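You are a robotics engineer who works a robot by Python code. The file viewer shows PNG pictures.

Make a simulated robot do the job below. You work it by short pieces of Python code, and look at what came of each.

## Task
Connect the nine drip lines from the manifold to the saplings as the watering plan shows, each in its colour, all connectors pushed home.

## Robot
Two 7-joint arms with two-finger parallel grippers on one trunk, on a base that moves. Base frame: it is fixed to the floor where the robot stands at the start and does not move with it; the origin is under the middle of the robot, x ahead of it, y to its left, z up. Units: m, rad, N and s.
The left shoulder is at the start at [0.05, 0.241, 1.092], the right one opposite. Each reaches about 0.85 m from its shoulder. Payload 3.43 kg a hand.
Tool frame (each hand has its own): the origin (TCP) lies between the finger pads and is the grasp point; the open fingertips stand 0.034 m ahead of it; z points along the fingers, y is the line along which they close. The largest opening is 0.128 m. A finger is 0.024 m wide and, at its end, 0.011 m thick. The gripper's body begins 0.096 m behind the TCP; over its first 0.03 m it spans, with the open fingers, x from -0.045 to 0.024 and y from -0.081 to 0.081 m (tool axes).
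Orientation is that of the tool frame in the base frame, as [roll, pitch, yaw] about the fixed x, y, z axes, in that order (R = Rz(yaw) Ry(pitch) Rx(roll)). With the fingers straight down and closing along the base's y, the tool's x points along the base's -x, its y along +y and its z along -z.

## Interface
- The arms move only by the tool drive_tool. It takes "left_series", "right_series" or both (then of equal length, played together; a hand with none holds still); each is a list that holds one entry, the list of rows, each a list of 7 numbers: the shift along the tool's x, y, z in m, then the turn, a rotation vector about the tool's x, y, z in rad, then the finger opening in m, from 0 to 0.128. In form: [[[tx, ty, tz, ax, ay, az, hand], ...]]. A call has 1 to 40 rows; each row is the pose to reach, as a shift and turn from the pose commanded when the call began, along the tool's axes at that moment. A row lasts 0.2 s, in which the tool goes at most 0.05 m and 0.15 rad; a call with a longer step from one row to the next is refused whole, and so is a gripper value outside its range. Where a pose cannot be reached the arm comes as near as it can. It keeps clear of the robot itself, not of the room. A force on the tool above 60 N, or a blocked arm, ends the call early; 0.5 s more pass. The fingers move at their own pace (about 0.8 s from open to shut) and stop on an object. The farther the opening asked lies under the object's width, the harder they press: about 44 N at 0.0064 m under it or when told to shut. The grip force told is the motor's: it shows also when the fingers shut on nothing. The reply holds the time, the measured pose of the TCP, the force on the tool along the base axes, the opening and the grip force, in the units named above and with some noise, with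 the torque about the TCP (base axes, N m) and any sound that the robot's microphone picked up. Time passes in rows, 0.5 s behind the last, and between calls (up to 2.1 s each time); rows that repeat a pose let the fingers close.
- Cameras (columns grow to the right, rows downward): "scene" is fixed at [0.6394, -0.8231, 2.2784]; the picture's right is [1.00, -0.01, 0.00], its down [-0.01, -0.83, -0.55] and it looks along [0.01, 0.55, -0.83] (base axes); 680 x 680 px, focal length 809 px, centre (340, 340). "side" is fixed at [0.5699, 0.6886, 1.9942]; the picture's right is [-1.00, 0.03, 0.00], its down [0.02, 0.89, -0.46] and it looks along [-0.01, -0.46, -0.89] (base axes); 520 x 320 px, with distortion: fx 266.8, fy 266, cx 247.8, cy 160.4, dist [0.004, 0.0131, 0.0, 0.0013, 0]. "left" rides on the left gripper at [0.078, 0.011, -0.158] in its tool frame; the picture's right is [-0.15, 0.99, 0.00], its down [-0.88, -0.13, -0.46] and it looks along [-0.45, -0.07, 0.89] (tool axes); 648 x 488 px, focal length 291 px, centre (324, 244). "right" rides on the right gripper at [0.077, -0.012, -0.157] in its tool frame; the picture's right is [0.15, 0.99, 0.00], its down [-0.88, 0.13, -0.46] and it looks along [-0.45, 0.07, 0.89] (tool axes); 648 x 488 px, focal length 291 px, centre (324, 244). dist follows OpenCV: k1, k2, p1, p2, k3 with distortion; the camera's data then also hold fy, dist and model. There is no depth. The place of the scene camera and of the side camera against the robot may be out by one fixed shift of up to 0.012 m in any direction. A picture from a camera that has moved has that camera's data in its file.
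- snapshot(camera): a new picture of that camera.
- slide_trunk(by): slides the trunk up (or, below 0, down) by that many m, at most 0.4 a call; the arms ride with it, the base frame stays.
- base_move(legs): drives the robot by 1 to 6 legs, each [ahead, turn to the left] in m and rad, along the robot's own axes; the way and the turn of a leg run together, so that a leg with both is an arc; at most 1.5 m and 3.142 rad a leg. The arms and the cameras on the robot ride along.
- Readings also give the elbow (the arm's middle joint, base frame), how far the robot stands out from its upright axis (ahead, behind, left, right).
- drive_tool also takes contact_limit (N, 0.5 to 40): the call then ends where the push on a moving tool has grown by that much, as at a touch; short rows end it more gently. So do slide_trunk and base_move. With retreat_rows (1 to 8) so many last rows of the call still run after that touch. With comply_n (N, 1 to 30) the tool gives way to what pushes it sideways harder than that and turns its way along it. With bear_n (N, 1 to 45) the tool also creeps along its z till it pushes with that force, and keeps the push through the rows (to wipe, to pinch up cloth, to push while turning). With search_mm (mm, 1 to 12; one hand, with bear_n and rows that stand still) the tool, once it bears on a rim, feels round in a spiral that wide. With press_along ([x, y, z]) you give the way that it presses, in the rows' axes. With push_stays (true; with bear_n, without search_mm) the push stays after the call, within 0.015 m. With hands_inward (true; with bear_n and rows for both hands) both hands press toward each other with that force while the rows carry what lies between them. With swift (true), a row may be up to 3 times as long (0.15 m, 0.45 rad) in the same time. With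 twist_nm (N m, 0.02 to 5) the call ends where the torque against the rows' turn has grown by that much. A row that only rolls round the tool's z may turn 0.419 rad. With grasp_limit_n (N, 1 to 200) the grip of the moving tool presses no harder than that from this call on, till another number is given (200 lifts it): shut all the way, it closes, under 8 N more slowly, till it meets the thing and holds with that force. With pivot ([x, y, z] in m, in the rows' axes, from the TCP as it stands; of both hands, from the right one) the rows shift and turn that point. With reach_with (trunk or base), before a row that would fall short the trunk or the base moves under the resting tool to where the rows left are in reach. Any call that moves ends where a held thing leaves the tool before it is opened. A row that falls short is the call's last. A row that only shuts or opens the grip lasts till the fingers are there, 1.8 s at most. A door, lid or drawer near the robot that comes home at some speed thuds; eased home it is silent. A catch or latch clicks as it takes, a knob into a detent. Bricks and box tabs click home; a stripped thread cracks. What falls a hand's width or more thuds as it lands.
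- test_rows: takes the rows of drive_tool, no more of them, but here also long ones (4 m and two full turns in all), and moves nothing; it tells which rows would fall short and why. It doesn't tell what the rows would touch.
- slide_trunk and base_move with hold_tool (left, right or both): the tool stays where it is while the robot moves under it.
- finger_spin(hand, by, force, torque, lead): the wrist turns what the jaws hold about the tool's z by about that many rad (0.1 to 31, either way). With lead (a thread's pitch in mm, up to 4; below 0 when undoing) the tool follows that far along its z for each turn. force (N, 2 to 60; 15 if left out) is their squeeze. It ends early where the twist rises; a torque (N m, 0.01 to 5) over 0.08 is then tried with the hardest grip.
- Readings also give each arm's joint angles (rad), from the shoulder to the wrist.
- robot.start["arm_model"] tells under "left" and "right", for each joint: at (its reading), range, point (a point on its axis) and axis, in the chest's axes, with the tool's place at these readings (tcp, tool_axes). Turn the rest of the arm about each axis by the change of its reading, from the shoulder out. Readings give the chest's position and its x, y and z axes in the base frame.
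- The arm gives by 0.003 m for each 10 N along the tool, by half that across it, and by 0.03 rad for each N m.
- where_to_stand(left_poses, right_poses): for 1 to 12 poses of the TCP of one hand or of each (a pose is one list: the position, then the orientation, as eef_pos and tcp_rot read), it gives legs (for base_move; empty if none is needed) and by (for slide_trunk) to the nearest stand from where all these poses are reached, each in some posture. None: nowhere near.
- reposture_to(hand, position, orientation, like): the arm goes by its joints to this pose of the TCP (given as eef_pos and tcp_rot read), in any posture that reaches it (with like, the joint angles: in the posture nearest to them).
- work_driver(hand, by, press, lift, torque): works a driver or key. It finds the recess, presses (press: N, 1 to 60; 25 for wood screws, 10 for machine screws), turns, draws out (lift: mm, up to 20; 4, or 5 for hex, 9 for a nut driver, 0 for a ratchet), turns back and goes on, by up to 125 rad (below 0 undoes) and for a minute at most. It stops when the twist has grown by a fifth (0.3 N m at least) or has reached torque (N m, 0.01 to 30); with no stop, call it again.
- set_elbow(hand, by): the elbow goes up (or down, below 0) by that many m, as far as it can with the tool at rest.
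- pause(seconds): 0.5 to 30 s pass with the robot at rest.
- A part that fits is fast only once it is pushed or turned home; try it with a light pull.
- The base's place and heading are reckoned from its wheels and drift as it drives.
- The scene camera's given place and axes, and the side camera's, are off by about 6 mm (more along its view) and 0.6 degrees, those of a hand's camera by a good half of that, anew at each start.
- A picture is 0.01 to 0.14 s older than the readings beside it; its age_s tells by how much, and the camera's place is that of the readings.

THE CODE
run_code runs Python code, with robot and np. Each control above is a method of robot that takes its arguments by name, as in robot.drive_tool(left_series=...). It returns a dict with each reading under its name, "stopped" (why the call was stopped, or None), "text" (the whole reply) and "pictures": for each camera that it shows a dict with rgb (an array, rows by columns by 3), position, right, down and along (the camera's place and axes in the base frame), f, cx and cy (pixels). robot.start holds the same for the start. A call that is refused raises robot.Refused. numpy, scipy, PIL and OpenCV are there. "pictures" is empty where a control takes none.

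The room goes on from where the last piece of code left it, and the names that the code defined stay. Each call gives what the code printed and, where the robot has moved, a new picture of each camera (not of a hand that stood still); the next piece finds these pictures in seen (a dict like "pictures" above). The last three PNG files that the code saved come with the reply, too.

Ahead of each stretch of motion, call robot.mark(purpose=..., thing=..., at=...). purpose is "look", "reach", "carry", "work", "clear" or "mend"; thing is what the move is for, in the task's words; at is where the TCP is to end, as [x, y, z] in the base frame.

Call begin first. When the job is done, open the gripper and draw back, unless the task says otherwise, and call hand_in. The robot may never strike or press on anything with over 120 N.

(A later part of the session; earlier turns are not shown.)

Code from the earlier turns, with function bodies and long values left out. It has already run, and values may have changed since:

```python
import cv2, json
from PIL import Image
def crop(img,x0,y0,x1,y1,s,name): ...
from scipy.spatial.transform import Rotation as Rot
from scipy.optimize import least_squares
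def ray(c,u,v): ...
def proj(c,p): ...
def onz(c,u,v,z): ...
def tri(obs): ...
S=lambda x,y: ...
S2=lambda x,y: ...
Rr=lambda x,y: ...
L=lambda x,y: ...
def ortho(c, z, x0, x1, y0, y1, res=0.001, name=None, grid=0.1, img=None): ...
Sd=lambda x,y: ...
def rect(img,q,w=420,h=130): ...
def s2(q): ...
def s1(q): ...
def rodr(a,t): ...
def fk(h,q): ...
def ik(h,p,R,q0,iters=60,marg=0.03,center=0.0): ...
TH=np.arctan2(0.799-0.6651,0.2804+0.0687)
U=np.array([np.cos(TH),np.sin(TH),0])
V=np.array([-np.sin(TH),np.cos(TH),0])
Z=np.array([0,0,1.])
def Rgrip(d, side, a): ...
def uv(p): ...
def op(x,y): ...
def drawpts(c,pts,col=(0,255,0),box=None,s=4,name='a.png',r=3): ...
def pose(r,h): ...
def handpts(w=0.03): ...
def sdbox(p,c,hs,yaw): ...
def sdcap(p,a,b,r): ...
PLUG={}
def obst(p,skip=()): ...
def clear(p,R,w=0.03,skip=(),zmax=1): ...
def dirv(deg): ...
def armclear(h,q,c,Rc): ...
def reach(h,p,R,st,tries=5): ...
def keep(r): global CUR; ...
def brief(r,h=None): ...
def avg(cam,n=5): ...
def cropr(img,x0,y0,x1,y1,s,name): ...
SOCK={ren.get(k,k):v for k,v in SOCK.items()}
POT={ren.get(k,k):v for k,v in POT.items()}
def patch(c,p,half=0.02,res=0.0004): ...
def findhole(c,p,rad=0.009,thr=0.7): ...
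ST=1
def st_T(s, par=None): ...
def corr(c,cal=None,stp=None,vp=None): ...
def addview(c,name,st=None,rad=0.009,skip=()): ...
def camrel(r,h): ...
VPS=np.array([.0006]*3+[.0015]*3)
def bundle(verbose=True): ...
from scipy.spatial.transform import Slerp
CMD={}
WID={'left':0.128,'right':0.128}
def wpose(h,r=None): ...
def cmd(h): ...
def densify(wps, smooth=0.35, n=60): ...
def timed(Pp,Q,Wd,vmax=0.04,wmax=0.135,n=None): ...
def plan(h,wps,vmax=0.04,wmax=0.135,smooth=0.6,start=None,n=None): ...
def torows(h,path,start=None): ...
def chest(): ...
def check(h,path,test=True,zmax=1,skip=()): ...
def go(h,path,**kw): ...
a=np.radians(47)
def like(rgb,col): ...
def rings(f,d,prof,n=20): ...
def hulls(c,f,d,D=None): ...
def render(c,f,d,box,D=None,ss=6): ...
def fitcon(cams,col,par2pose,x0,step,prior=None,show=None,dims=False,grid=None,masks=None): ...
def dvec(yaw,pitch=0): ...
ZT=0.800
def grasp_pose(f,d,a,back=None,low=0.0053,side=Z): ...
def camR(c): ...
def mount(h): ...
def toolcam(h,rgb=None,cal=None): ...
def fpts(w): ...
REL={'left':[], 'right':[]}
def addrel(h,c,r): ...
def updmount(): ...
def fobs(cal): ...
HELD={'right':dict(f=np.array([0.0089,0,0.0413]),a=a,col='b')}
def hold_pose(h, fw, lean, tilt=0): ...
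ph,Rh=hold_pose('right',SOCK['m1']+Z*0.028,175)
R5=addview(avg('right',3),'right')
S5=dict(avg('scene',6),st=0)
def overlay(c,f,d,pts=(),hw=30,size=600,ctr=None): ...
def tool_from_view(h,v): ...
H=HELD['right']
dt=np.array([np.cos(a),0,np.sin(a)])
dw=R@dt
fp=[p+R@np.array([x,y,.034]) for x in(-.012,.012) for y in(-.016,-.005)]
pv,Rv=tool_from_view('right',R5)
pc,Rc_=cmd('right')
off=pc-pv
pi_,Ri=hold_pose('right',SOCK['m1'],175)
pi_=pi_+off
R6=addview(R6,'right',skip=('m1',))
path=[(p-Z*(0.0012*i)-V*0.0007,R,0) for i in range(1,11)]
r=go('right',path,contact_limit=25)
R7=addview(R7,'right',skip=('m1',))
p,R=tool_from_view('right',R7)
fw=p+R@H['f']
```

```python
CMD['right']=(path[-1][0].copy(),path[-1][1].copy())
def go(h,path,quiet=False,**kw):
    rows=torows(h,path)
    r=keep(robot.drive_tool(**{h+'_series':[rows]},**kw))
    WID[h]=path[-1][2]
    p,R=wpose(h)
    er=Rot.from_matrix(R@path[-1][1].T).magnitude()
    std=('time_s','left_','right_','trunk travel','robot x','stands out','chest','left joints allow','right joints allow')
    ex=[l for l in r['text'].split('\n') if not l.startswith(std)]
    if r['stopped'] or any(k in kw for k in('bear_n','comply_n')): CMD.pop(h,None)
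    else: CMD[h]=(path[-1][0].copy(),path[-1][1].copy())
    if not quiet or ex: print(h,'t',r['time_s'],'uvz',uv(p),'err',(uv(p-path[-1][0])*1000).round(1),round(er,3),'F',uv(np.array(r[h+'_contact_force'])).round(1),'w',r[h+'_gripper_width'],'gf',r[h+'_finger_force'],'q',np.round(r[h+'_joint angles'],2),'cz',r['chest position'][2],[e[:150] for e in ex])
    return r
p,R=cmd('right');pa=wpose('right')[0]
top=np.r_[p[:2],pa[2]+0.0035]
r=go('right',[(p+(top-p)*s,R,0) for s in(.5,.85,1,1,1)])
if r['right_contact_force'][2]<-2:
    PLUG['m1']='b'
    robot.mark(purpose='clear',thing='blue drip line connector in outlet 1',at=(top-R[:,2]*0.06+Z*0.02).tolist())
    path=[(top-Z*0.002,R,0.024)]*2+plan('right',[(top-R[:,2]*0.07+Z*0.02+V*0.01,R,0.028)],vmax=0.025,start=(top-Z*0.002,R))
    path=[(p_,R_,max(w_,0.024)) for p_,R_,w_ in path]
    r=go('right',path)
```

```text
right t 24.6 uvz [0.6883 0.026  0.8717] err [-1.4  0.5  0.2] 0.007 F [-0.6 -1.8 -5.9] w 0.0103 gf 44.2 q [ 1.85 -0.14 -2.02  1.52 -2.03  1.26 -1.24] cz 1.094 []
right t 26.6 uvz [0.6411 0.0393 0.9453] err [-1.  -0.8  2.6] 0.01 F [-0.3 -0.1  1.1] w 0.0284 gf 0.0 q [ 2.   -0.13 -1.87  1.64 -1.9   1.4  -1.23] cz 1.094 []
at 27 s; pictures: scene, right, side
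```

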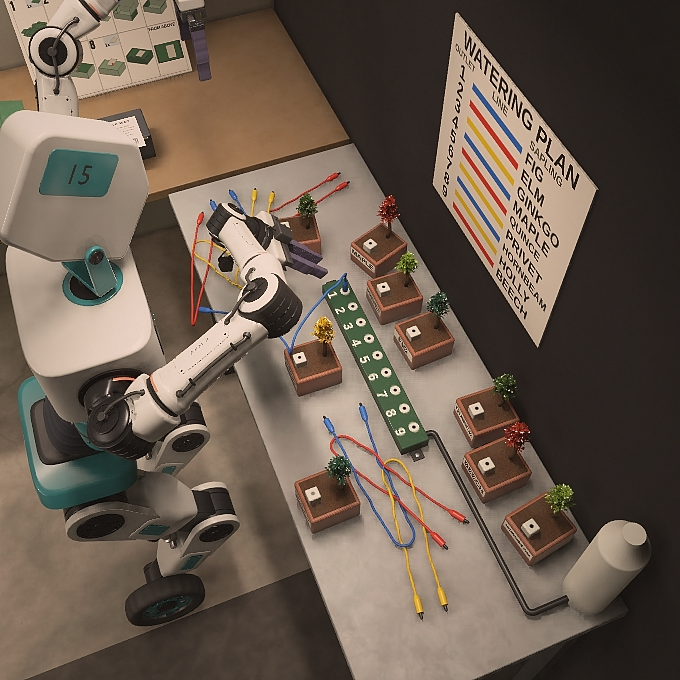

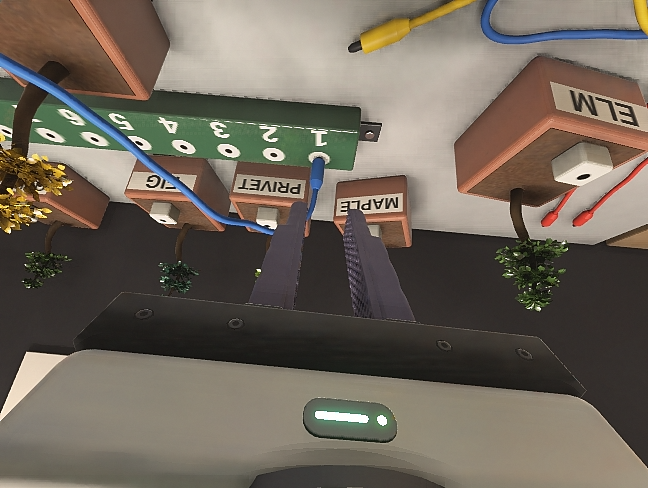

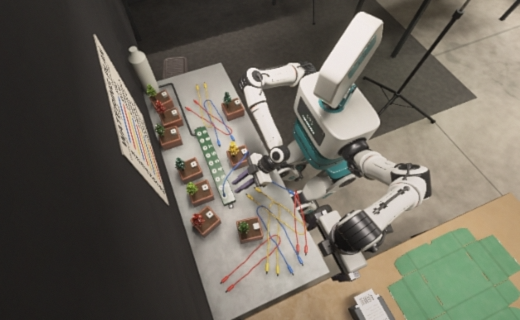

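```python
def look(cam,n=3,add=False):
    c=avg(cam,n);c['st']=ST if cam in('left','right') else 0;c['vp']=np.zeros(6);c['det']={}
    if cam in REL and add:
        addrel(cam,c,CUR);updmount();c=addview(c,cam)
    return c
def relocal(c,verbose=True,rad=0.009):
    # fit this view's own small pose error to the socket holes it shows
    cc=corr(c);det={}
    for k,p in SOCK.items():
        if k in PLUG:continue
        f_=findhole(cc,p,rad)
        if f_:det[k]=f_[0]
    vp=np.zeros(6)
    if det:
        ks=list(det);W=np.array([SOCK[k] for k in ks]);O=np.array([det[k] for k in ks])
        vp=least_squares(lambda x:np.r_[((proj(corr(c,vp=x),W)-O)/0.25).ravel(),x/(VPS*1.5)],vp,x_scale=1e-3,loss='soft_l1',f_scale=2.5).x
        if verbose:print('relocal',c['name'],len(ks),(vp*1000).round(1),'res',np.abs(proj(corr(c,vp=vp),W)-O).max().round(2))
    c['vp']=vp;c['det']=det;return corr(c,vp=vp)
Sc=corr(look('scene',4));Lc=relocal(look('left'));Dc=look('side')
crop(Lc['rgb'],0,40,300,260,4,'b.png')
```

```text
relocal left 7 [ 0.2  0.1  0.  -0.4 -0.   2.3] res 0.12
at 27 s; pictures: b.png
```

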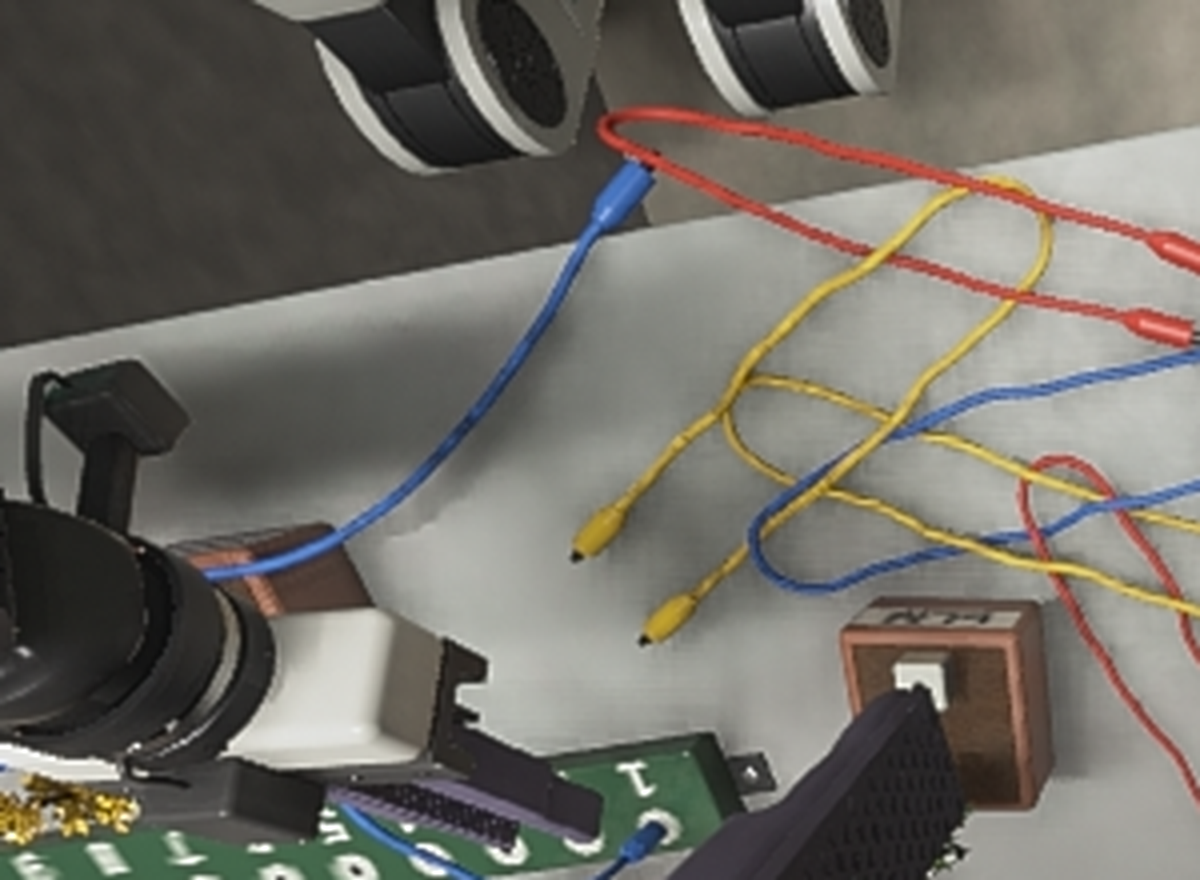

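```python
def con3d(cams,col,fpx,bpx,show='a.png'):
    f0=tri([(c,*p) for c,p in zip(cams,fpx)])[0];b0=tri([(c,*p) for c,p in zip(cams,bpx)])[0];d0=f0-b0;d0/=np.linalg.norm(d0)
    x0=np.r_[f0,np.arctan2(d0@V,d0@U),np.arcsin(d0[2])]
    x,f,d,e=fitcon(cams,col,lambda x:(x[:3],dvec(x[3],x[4])),x0,[3e-4]*3+[.02,.02],show=show)
    print('f',uv(f),'yaw,pitch',np.degrees(x[3:]).round(1),'err',round(e,3));return f,d
f,d=con3d([Sc,Lc],'b',[(199,309.5),(643/4,40+167/4)],[(210,311),(597/4,40+228/4)])
print('red near',uv(tri([(Sc,198,309),(Lc,640/4,40+153/4)])[0]),'bend',uv(tri([(Sc,193.5,325),(Lc,603/4,40+128/4)])[0]))
for aa in (35,40,45,50):
    pg,Rg=grasp_pose(f,d,np.radians(aa),low=0.008);c,Rc=chest()
    q=reach('right',pg,Rg,(c@U,c@V,np.arctan2(Rc[1,0],Rc[0,0]),c[2]),8);ql=reach('left',pg,Rg,(c@U,c@V,np.arctan2(Rc[1,0],Rc[0,0]),c[2]),8)
    print(aa,clear(pg,Rg,0.026,zmax=-0.03),q,ql)
```

```text
f [0.4036 0.1258 0.7883] yaw,pitch [130.4 -24.6] err 0.062
red near [0.398  0.1286 0.7869] bend [0.3802 0.1051 0.765 ]
35 (np.float64(0.06532827109612405), 'table') [ 1.1493 -0.2061 -1.3631  1.6513 -1.8843  1.72   -0.5145] None
40 (np.float64(0.06352209678184162), 'table') [ 1.0889 -0.1593 -1.31    1.6752 -1.8875  1.699  -0.5636] [ 1.2525  0.6383 -1.4102  2.2857  1.5505 -1.9035  0.8025]
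45 (np.float64(0.06107468513710079), 'table') [ 1.0068 -0.1244 -1.2392  1.6922 -1.9047  1.6986 -0.6245] [ 1.5998  0.5699 -1.7746  2.208   1.7286 -1.6592  0.7782]
50 (np.float64(0.05800466244230562), 'table') [ 0.9426 -0.0903 -1.1826  1.7021 -1.8982  1.68   -0.6831] [ 1.9953  0.3392 -2.2016  2.1283  2.0098 -1.3097  0.6315]
at 27 s; pictures: a.png
```

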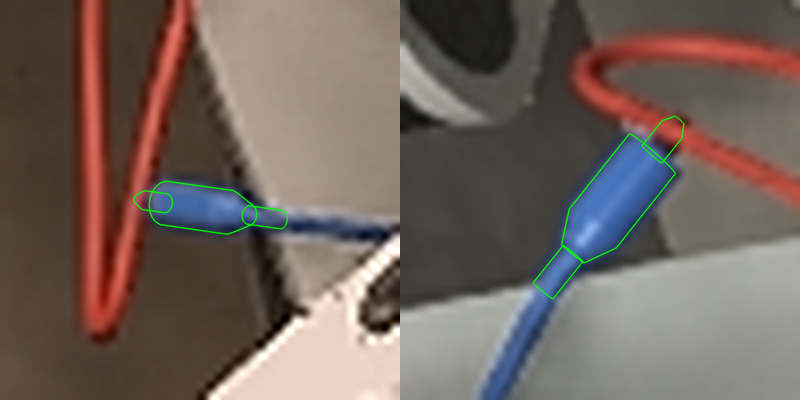

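```python
print(uv(onz(Lc,520/4,40+247/4,0.8)),uv(onz(Lc,1100/4,40+143/4,0.8)),uv(onz(Sc,260,435,0.8)),uv(onz(Sc,352,143,0.8)),uv(onz(Sc,169,194,0.8)))
EDGE=0.429
HOSE={}
_ob=obst
def obst(p,skip=()):
    D=_ob(p,skip)
    if 'table' in D: D['table']=sdbox(p,U*(EDGE+0.25)-V*0.165+Z*(ZT-0.015),np.array([.25,.655,.015]),TH)
    for k,pl in HOSE.items():
        if k not in skip: D[k]=np.min([sdcap(p,a_,b_,0.0025) for a_,b_ in zip(pl,pl[1:])],0)
    return D
def W(u,v,z): return u*U+v*V+z*Z
HOSE['rb']=[W(0.380,0.105,0.765),W(0.398,0.1286,0.787),W(0.44,0.2,0.803)]
for k in POT: pass
def sidev(d,roll):
    s=Z-d*d[2];s/=np.linalg.norm(s);return Rot.from_rotvec(d*np.radians(roll)).apply(s)
c,Rc=chest();stn=(c@U,c@V,np.arctan2(Rc[1,0],Rc[0,0]),c[2])
for aa in (55,62):
  for roll in (-35,-20,0,20):
    pg,Rg=grasp_pose(f,d,np.radians(aa),low=0.006,back=0.017,side=sidev(d,roll))
    print(aa,roll,uv(Rg[:,2]),clear(pg,Rg,0.024),clear(pg,Rg,0.024,skip=('rb',)),clear(pg,Rg,0.011,skip=('rb',)),reach('right',pg,Rg,stn,6))
```

```text
[0.4263 0.0634 0.8   ] [0.4277 0.3421 0.8   ] [ 0.4267 -0.2327  0.8   ] [0.9212 0.487  0.8   ] [0.4292 0.4867 0.8   ]
55 -35 [-0.1048  0.6315 -0.7683] (np.float64(0.003449927942833898), 'table') (np.float64(0.003449927942833898), 'table') (np.float64(0.0044536563768654705), 'table') [ 0.5117  0.0401 -0.9919  2.0658 -2.2863  1.5969 -1.2886]
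55 -20 [-0.1874  0.5236 -0.8311] (np.float64(-0.0015397840334572545), 'table') (np.float64(-0.0015397840334572545), 'table') (np.float64(0.0024610758620421417), 'table') [ 0.6878 -0.0047 -1.0525  1.9342 -2.1299  1.6486 -1.0092]
55 0 [-0.3276  0.3856 -0.8626] (np.float64(-0.003938080358431986), 'table') (np.float64(-0.003938080358431986), 'table') (np.float64(0.0010155913079699123), 'table') [ 0.8834 -0.0639 -1.1263  1.706  -1.8821  1.6628 -0.7405]
55 20 [-0.4864  0.2695 -0.8311] (np.float64(-0.004367008389580204), 'table') (np.float64(-0.004367008389580204), 'table') (np.float64(-0.0008547232793686245), 'table') [ 1.0043 -0.1392 -1.1794  1.4354 -1.6578  1.6907 -0.575 ]
62 -35 [-0.2109  0.6641 -0.7173] (np.float64(0.0033019610476150594), 'table') (np.float64(0.0033019610476150594), 'table') (np.float64(0.004110749609957715), 'table') [ 0.505   0.0598 -0.9272  1.9948 -2.134   1.559  -1.3941]
62 -20 [-0.2785  0.5758 -0.7687] (np.float64(-0.0018388350762125688), 'table') (np.float64(-0.0018388350762125688), 'table') (np.float64(0.0021024117490207076), 'table') [ 0.8932  0.1497 -1.2178  1.8876  1.3042 -1.3381  2.1233]
62 0 [-0.3932  0.4628 -0.7945] (np.float64(-0.004267190084667386), 'table') (np.float64(-0.004267190084667386), 'table') (np.float64(0.0006864815817345131), 'table') [ 0.7983 -0.0301 -1.045   1.6995 -1.8511  1.6427 -0.8336]
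62 20 [-0.5232  0.3678 -0.7687] (np.float64(-0.0046626316146271525), 'table') (np.float64(-0.0046626316146271525), 'table') (np.float64(-0.0016918047209992628), 'table') [ 0.9283 -0.0795 -1.1184  1.4761 -1.646   1.6495 -0.6182]
at 27 s; pictures: none, as the robot has not moved
```

```python
EDGE=0.427
HOSE['bl']=[W(0.713,0.024,0.865),W(0.71,0.015,0.905),W(0.62,-0.04,0.905),W(0.55,-0.12,0.865),W(0.53,-0.08,0.86),W(0.51,0.0,0.82),W(0.47,0.055,0.803)]
a=np.radians(62)
pg,Rg=grasp_pose(f,d,a,low=0.006,back=0.017,side=sidev(d,-33))
upg=Rg@np.array([np.sin(a),0,-np.cos(a)])
p0,R0=cmd('right')
Rm=Slerp([0,1],Rot.from_matrix([R0,Rg]))(0.5).as_matrix()
path=plan('right',[(W(0.53,0.09,0.96),Rm,0.026),(pg+upg*0.04,Rg,0.026)],vmax=0.03)
robot.mark(purpose='reach',thing='blue drip line, second connector',at=pg.tolist())
check('right',path,test=False)
def ok(h,path):
    t=robot.test_rows(**{h+'_series':[torows(h,path)[:40]]})['text'].strip()
    if not t.startswith('every row is in reach'): print(t);return False
    return True
if ok('right',path):
    r=go('right',path)
    Rc1=relocal(look('right'));Sc=corr(look('scene',3))
    x,f,d,e=fitcon([Rc1,Lc,Sc][:2],'b',lambda x:(x[:3],dvec(x[3],x[4])),np.r_[f,np.radians([130,-24])],[3e-4]*3+[.02,.02],show='a.png');print(uv(f),np.degrees(x[3:]),e)
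```

```text
13 rows; least clearance 0.032 bl at row 0; last 0.039 rb
my ik err 0.0000 armclear 0.014 q [ 1.37  0.28 -1.65  2.1  -1.72  0.8  -0.92]
right t 29.7 uvz [0.3902 0.0911 0.8541] err [ 1.1 -0.7  2.4] 0.01 F [ 0.4 -0.8 -0.2] w 0.0262 gf 0.1 q [ 1.37  0.29 -1.64  2.09 -1.71  0.79 -0.93] cz 1.0949 []
[0.4025 0.1262 0.7887] [131.4458 -21.9875] 0.027245135977864265
at 30 s; pictures: scene, right, side, a.png
```

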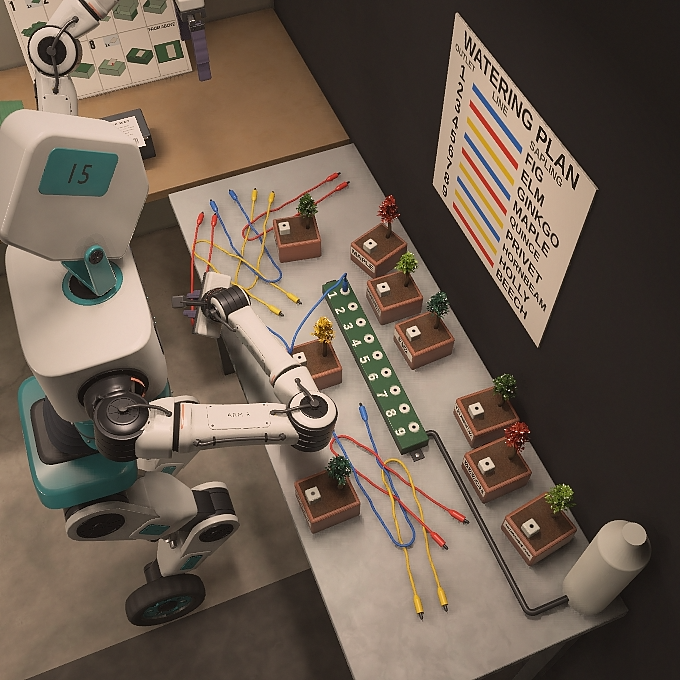

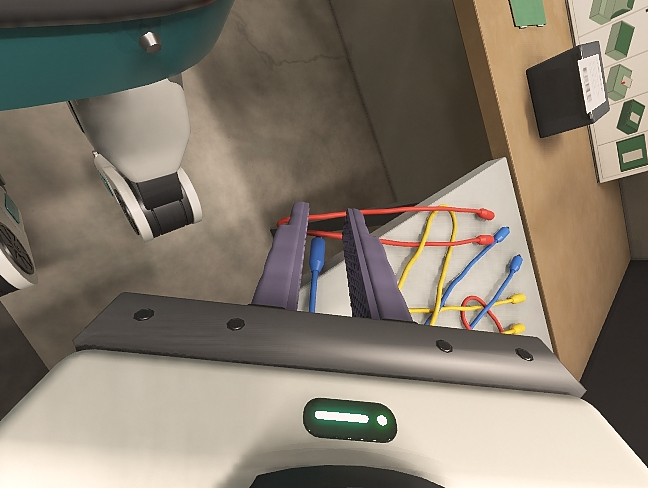

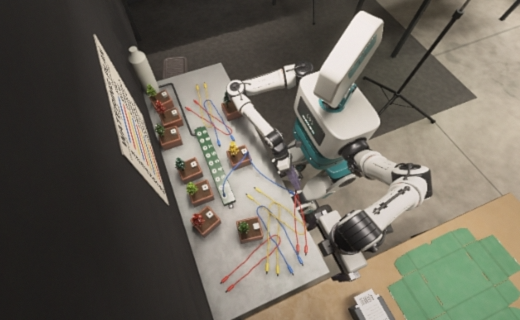

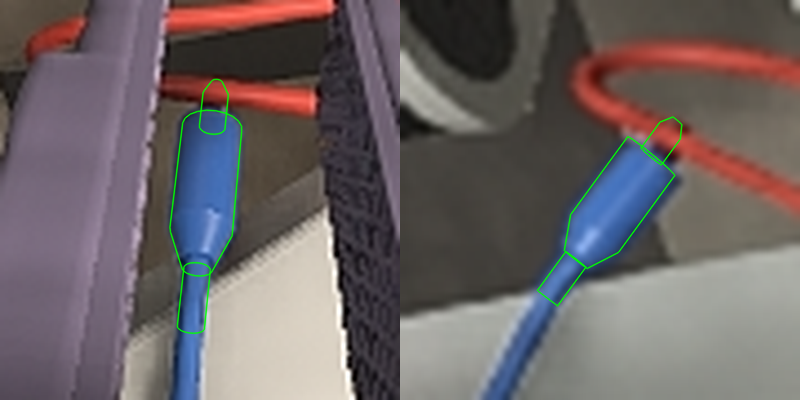

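```python
def tool_of(h,c):
    t=toolcam(h);R=camR(c)@camR(t).T;return c['position']-R@t['position'],R
def sync(h,c):
    p,R=tool_of(h,c);p2,R2=wpose(h);CMD[h]=(p*0.7+p2*0.3,R)
sync('right',Rc1)
pg,Rg=grasp_pose(f,d,a,low=0.0065,back=0.018,side=sidev(d,-33))
print(clear(pg,Rg,0.024))
path=plan('right',[(pg+upg*0.012,Rg,0.024),(pg,Rg,0.024)],vmax=0.014)
r=go('right',path)
Rc2=relocal(look('right',2));Lc=relocal(look('left',2))
x,f,d,e=fitcon([Rc2,Rc1],'b',lambda x:(x[:3],dvec(x[3],x[4])),np.r_[f,np.radians([131,-22])],[3e-4]*3+[.02,.02],prior=[.002]*3+[.05,.05],show='a.png');print(uv(f),np.degrees(x[3:]),e)
p,R=tool_of('right',Rc2);ft=R.T@(f-p);dt=R.T@d;print(ft,dt,np.degrees(np.arctan2(dt[2],dt[0])))
if np.linalg.norm(r['right_contact_force'])<3 and abs(ft[1])<0.004:
    r=go('right',[(pg,Rg,0)]*3)
    HELD['right']=dict(f=ft*[1,0,1],a=np.arctan2(dt[2],dt[0]),col='b')
    Rc3=relocal(look('right',2))
    p,R=tool_of('right',Rc3);H=HELD['right']
    Image.fromarray(overlay(Rc3,p+R@H['f'],R@np.array([np.cos(H['a']),0,np.sin(H['a'])]),hw=40)).save('b.png')
```

```text
(np.float64(0.001061524730235814), 'table')
right t 31.3 uvz [0.416  0.0927 0.819 ] err [-0.2 -1.6 -1.2] 0.007 F [-0.5  0.6 -0.6] w 0.0242 gf 0.1 q [ 1.28  0.3  -1.66  1.96 -1.62  0.74 -1.17] cz 1.0948 []
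relocal left 9 [ 0.2 -0.  -0.  -0.5  0.1  2.4] res 0.12
[0.4035 0.1257 0.7901] [129.7017 -24.297 ] 0.05553871285864754
[ 0.0031 -0.0006  0.0458] [ 0.4269 -0.0036  0.9043] 64.72963396395419
right t 32.5 uvz [0.416  0.0926 0.819 ] err [-0.2 -1.7 -1.2] 0.007 F [ 0.2 -0.5  0.6] w 0.0114 gf 43.8 q [ 1.28  0.3  -1.66  1.96 -1.62  0.74 -1.17] cz 1.0948 []
at 33 s; pictures: scene, right, side, a.png, b.png
```

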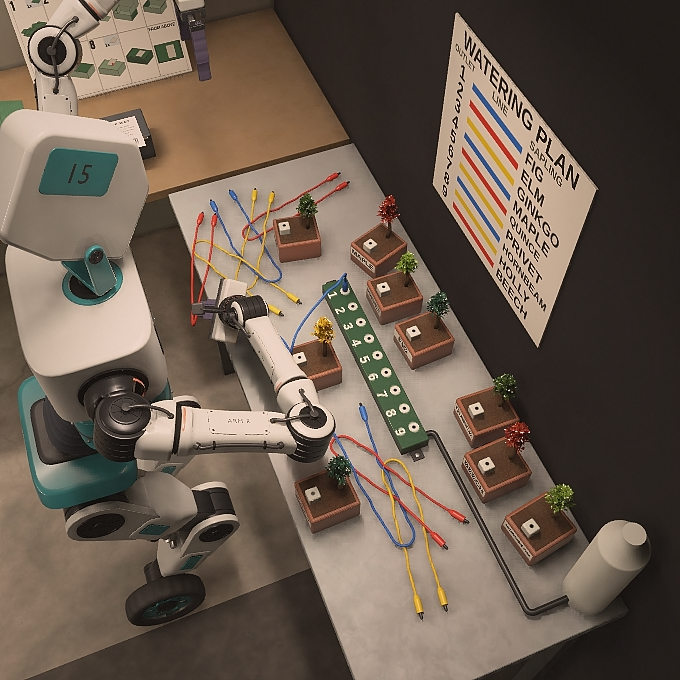

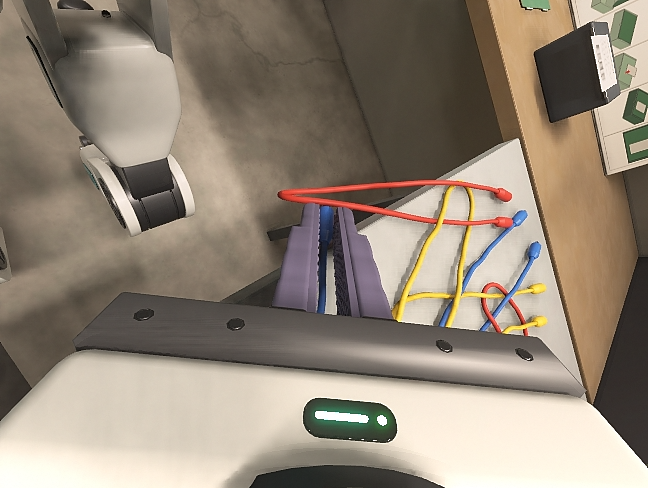

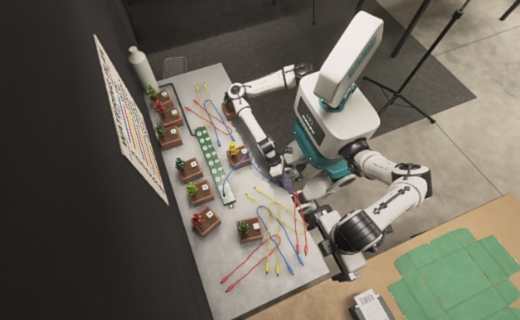

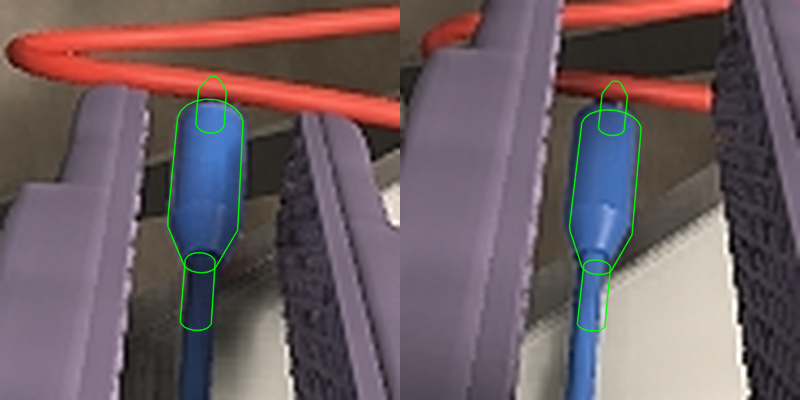

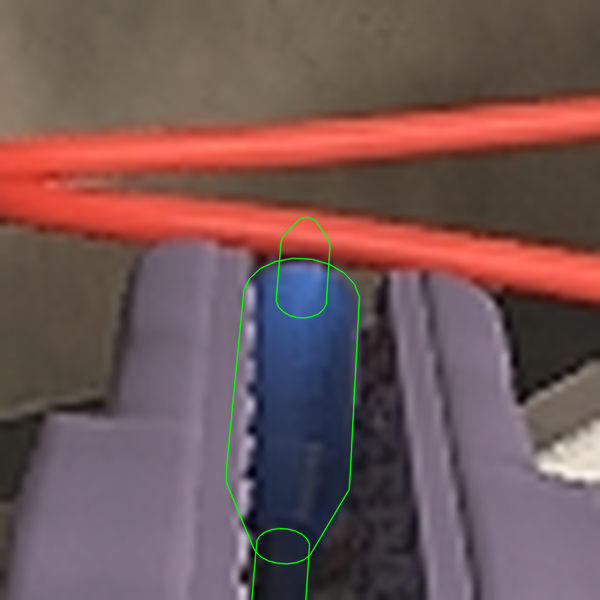

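```python
HOSE.pop('bl');HELD['right']['a']=np.radians(63.5)
p0,R0=cmd('right')
for ld in (150,165,180,200,215,230,245):
    ph,Rh=hold_pose('right',SOCK['fig'],ld);print(ld,clear(ph,Rh,0.024,zmax=-0.01),reach('right',ph+Z*0.03,Rh,stn,4))
robot.mark(purpose='carry',thing='blue drip line to the fig',at=hold_pose('right',SOCK['fig'],205)[0].tolist())
w1=(p0-V*0.014+Z*0.008,R0,0);w2=(p0-V*0.02+Z*0.06+U*0.02,R0,0)
w3=(*hold_pose('right',W(0.52,0.05,1.02),150,np.radians(45)),0)
w4=(*hold_pose('right',W(0.66,-0.02,1.17),180,np.radians(30)),0)
path=plan('right',[w1],vmax=0.008,n=2)+plan('right',[w2,w3,w4],vmax=0.032,start=w1[:2])
check('right',path,test=False,skip=('rb',))
if ok('right',path): r=go('right',path)
```

```text
150 (np.float64(0.036376764668041225), 'tree_fig') [ 1.4975  0.1663 -1.1958  1.1807  0.8838 -1.803   1.3526]
165 (np.float64(0.01269243745015191), 'tree_ginkgo') [ 1.4436  0.258  -1.1288  1.3126  0.8921 -1.7477  1.1157]
180 (np.float64(0.01234517513331642), 'tree_ginkgo') [ 1.0089 -0.3442 -0.0042  1.3866 -0.3073 -1.9439  0.0626]
200 (np.float64(0.0409849298746125), 'tree_fig') [ 1.6726  0.5022 -1.5015  1.3967  1.3979 -1.3062  0.5584]
215 (np.float64(0.03475770942401467), 'tree_fig') [ 1.0789 -0.3517  0.2695  1.3366 -0.1925 -1.9755 -0.639 ]
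230 (np.float64(0.027855024690505464), 'tree_fig') None
245 (np.float64(0.02057481482460083), 'tree_fig') [ 2.0979 -0.3714  2.4822  1.0422  1.2511  1.2952  1.5403]
19 rows; least clearance 0.004 table at row 0; last 0.200 wall
my ik err 0.0428 armclear -0.006 q [ 2.34 -0.37 -2.54  0.26 -0.21  1.98 -2.57]
right hand would fall short: row 16, 17, 18, 19 (row 16: the arm would meet the robot's body; short by 0.034 m and 0.087 rad; no clear posture reaches the last pose from here; it does with the base 0.2 m ahead and 0.0 to the left; it does with the tool turned by [0.471, -0.209, -0.017] rad about the base axes; with reach_with the robot looks for a place from which the rows are in reach)
at 33 s; pictures: scene, side
```

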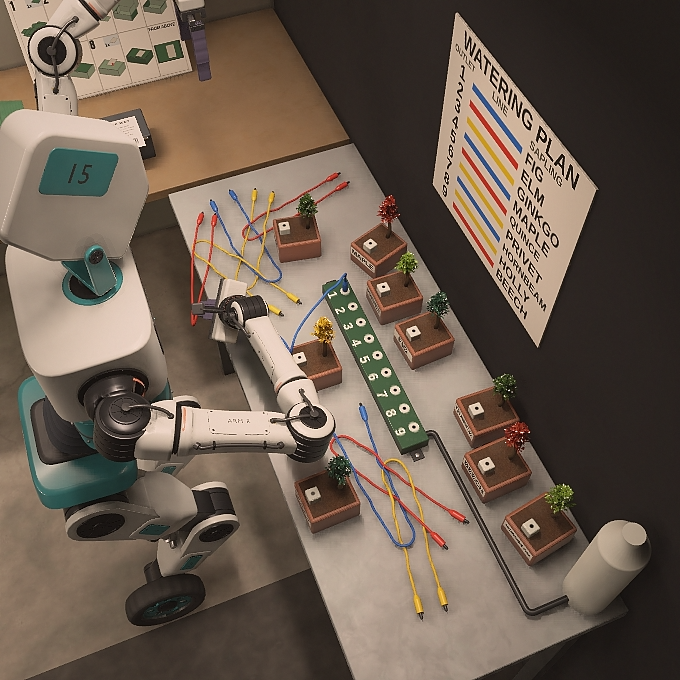

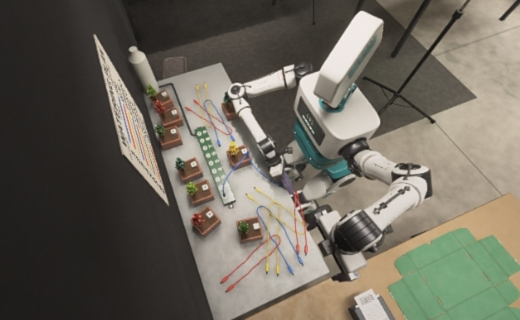

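```python
w3=(*hold_pose('right',W(0.52,0.05,1.02),145,np.radians(42)),0)
w4=(*hold_pose('right',W(0.67,-0.04,1.14),175,np.radians(5)),0)
path=plan('right',[w1],vmax=0.008,n=2)+plan('right',[w2,w3,w4],vmax=0.032,start=w1[:2])
check('right',path,test=False,skip=('rb',))
if ok('right',path):
    r=go('right',path)
    Sc=corr(look('scene',3));Lc=relocal(look('left',2));Dc=look('side',2)
    crop(Dc['rgb'],170,110,310,250,6,'a.png');crop(Lc['rgb'],0,60,300,360,3,'b.png')
```

```text
18 rows; least clearance 0.004 table at row 0; last 0.169 tree_ginkgo
my ik err 0.0000 armclear -0.006 q [ 2.32  0.01 -1.66  1.04 -1.22  1.71 -2.04]
right t 36.7 uvz [ 0.6536 -0.041   1.1831] err [-2.5 -2.2 -0.7] 0.005 F [-0.1 -0.3 -0.2] w 0.0114 gf 44.5 q [ 2.25  0.03 -1.53  1.06 -1.34  1.78 -2.  ] cz 1.0936 []
relocal left 11 [ 0.3  0.  -0.1 -0.5  0.1  2.3] res 0.11
at 39 s; pictures: scene, right, side, a.png, b.png
```

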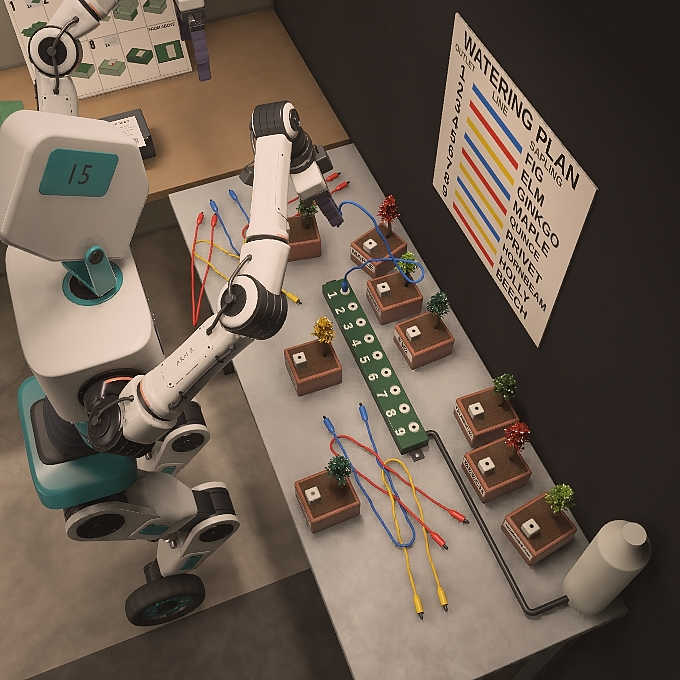

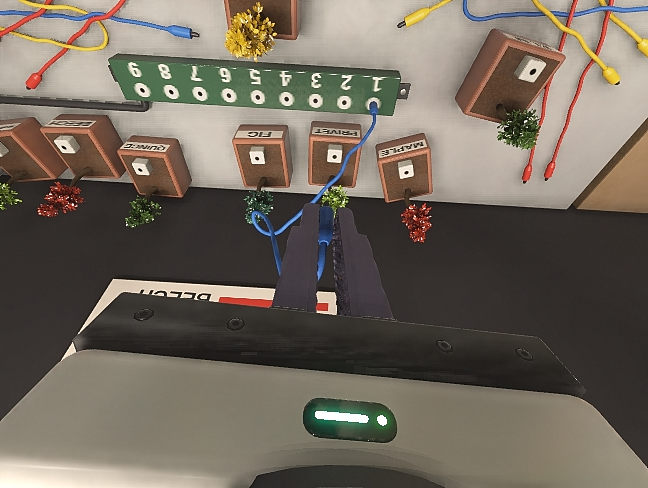

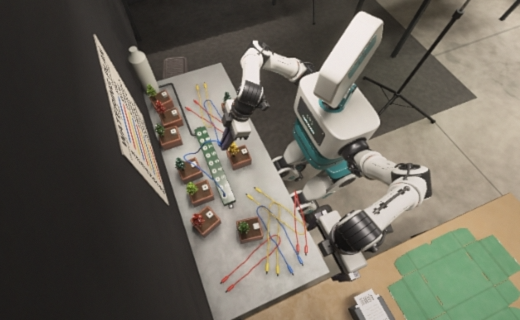

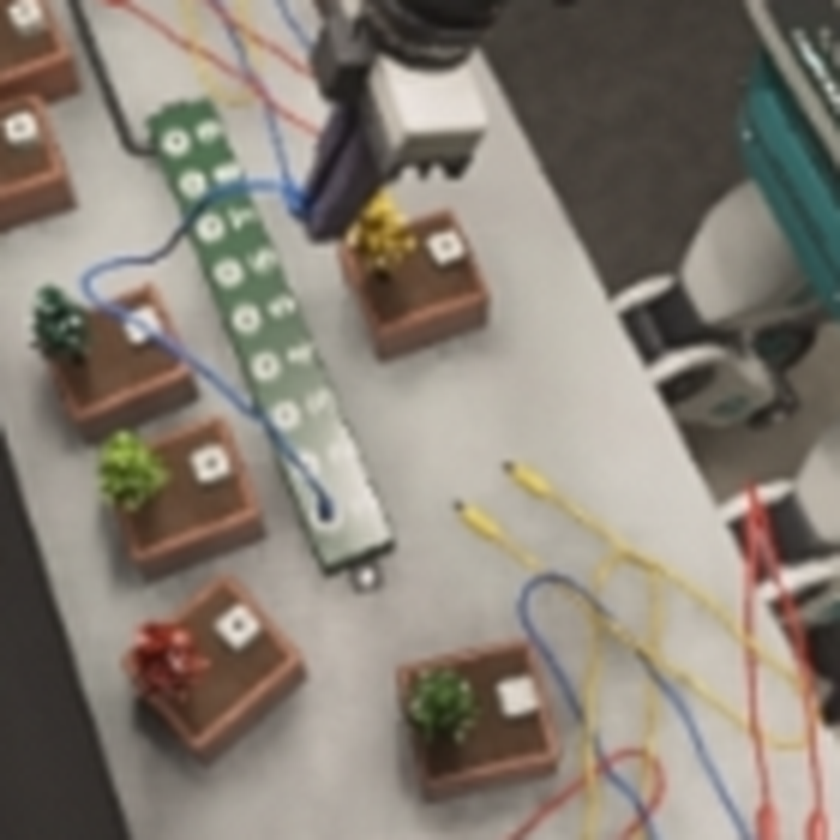

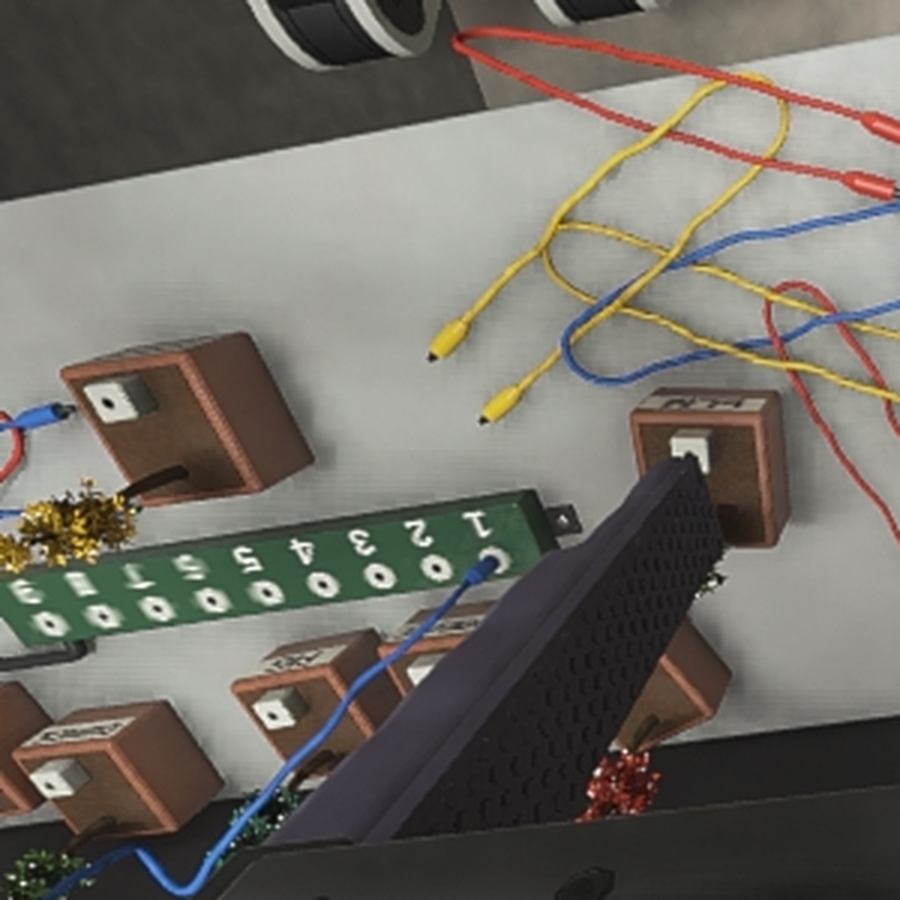

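```python
Rc=relocal(look('right',2));sync('right',Rc)
LD=200
w1=(*hold_pose('right',W(0.735,-0.165,1.03),195,0),0)
w2=(*hold_pose('right',SOCK['fig']+Z*0.06-U*0.008,LD,0),0)
w3=(*hold_pose('right',SOCK['fig']+Z*0.026,LD,0),0)
path=plan('right',[w1,w2,w3],vmax=0.028)
check('right',path,test=False,zmax=-0.01)
def hoverview(h,k,name='a.png'):
    v=look(h,3,add=True);c=relocal(v,rad=0.009);p,R=tool_of(h,c);H=HELD[h]
    dt=np.array([np.cos(H['a']),0,np.sin(H['a'])]);fw=p+R@H['f'];dw=R@dt
    print('f-sock',uv(fw-SOCK[k])*1000,'dir',uv(dw))
    Sc=corr(look('scene',5));oh='left' if h=='right' else 'right'
    t=[overlay(c,fw,dw,[SOCK[k]],hw=42,size=600),overlay(Sc,fw,dw,[SOCK[k]],hw=22,size=600)]
    Image.fromarray(np.hstack(t)).save(name);sync(h,c);return c,Sc
if ok('right',path):
    r=go('right',path);Rc,Sc=hoverview('right','fig')
```

```text
relocal right 14 [ 1.   0.3 -0.   0.6 -1.3  1.3] res 0.16
13 rows; least clearance 0.041 tree_fig at row 12; last 0.041 tree_fig
my ik err 0.0000 armclear 0.102 q [ 1.78  0.5  -1.68  1.39 -1.63  1.2  -2.57]
right t 41.5 uvz [ 0.7776 -0.1687  0.948 ] err [ 0.7 -0.7 -1.5] 0.007 F [-0.8 -0.5 -0.3] w 0.0114 gf 44.3 q [ 1.77  0.5  -1.67  1.39 -1.64  1.2  -2.58] cz 1.0932 []
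right 8 {'m2': (-1.0, -1.0), 'm3': (-0.9, -1.0), 'm4': (-0.8, -1.1), 'm5': (-0.6, -1.2), 'm6': (-0.5, -1.4), 'maple': (-0.7, -0.8), 'privet': (-0.7, -0.9), 'quince': (-0.4, -1.7)}
relocal right 8 [ 0.   0.6  1.  -0.1  0.1  1.1] res 0.16
f-sock [ 1.6747 -0.8229 24.9293] dir [-0.0003 -0.0006 -1.    ]
at 42 s; pictures: scene, right, side, a.png
```

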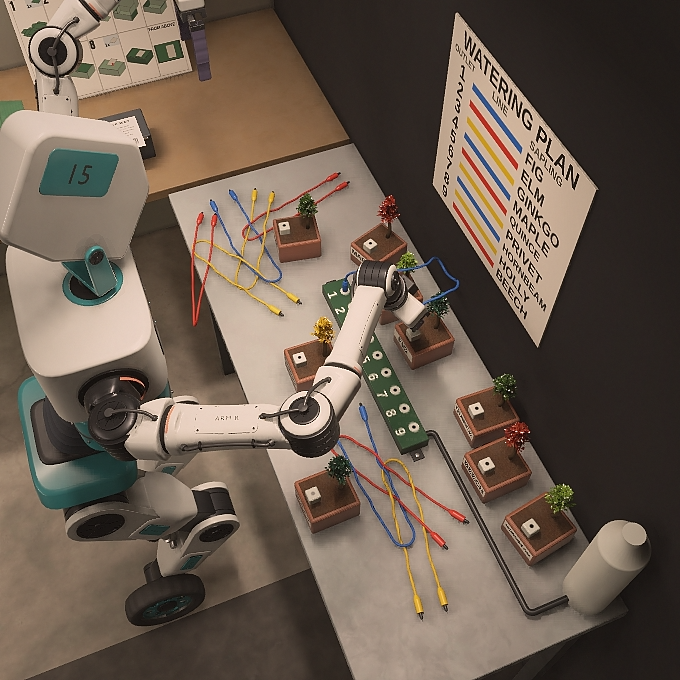

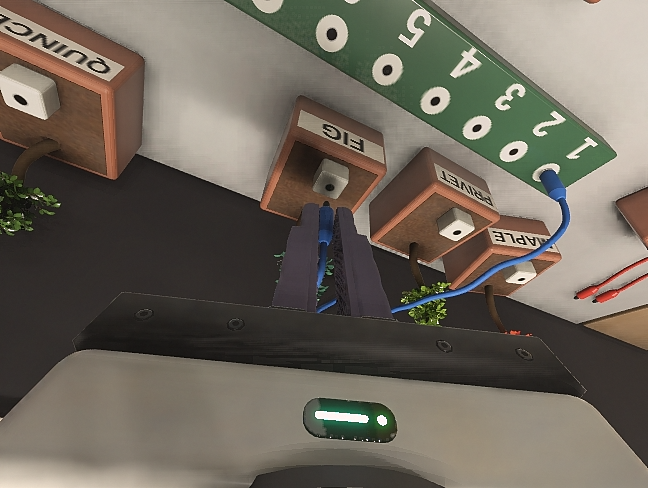

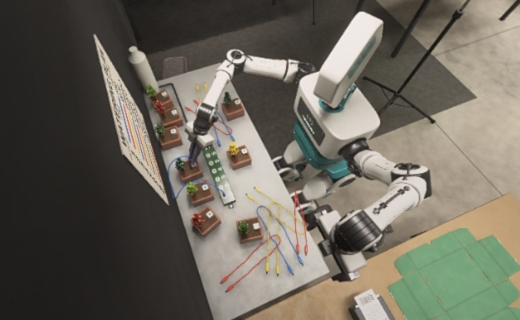

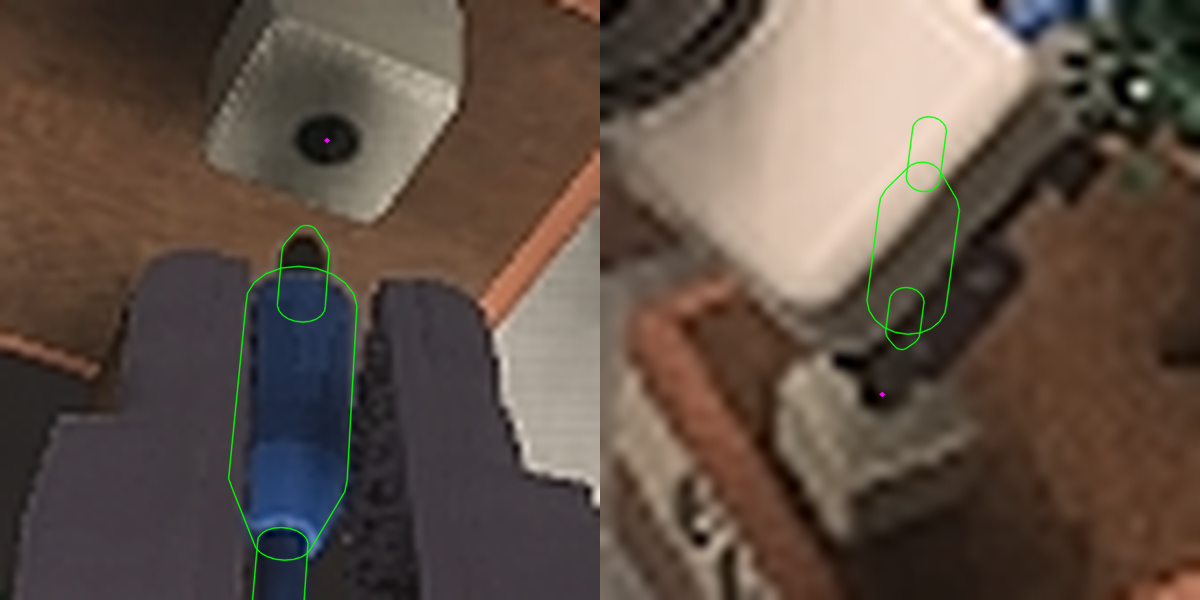

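```python
HELD['right'].update(f=np.array([0.0024,0,0.0457]),a=np.radians(66))
def heard(r): return [l for l in r['text'].split('\n') if l.startswith('heard')]
def enter(h,k,ld,off=np.zeros(3),thing=None):
    pi_,Ri=hold_pose(h,SOCK[k]+off,ld)
    robot.mark(purpose='work',thing=thing or 'drip line connector into '+k,at=pi_.tolist())
    p0,R0=cmd(h);h0=(p0-pi_)[2]
    zs=[z for z in (0.019,0.015) if z<h0-0.002]+[0.013,0.011,0.009,0.007,0.005]
    sl=Slerp([0,1],Rot.from_matrix([R0,Ri]));path=[]
    for i,z in enumerate(zs):
        s=min(1,(i+1)/2);path.append((np.r_[p0[:2]+(pi_-p0)[:2]*s,pi_[2]+z],sl(s).as_matrix(),0))
    r=go(h,path,contact_limit=5)
    return r,pi_,Ri
def press(h,pi_,Ri,depth=0.009,lift=0.0028):
    zs=list(np.arange(0.002,-depth-1e-6,-0.0025))+[-depth,-depth,-0.004,0.0,lift,lift,lift]
    r=go(h,[(pi_+Z*z,Ri,0) for z in zs],contact_limit=30)
    return r
r,pi_,Ri=enter('right','fig',LD,thing='blue drip line connector into the fig')
if not r['stopped']:
    r=press('right',pi_,Ri)
Rc=relocal(look('right',2));p,R=tool_of('right',Rc);H=HELD['right'];fw=p+R@H['f'];print(uv(fw-SOCK['fig'])*1000)
Image.fromarray(overlay(Rc,fw,R@np.array([np.cos(H['a']),0,np.sin(H['a'])]),[SOCK['fig']],hw=42)).save('a.png')
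```

```text
right t 43.6 uvz [ 0.7776 -0.1673  0.9366] err [-0.7  0.2  7.7] 0.005 F [-1.4 -0.   1.5] w 0.0114 gf 43.9 q [ 1.75  0.47 -1.67  1.35 -1.63  1.22 -2.59] cz 1.0931 ["stopped in row 7 (right hand): the force on the tool changed by as much as was asked; the commanded pose now lies on the row's line, as far along as t"]
relocal right 7 [ 1.5  0.5  0.3 -0.9 -1.1  1.1] res 0.18
[-0.0547  1.619  13.194 ]
at 44 s; pictures: scene, right, side, a.png
```

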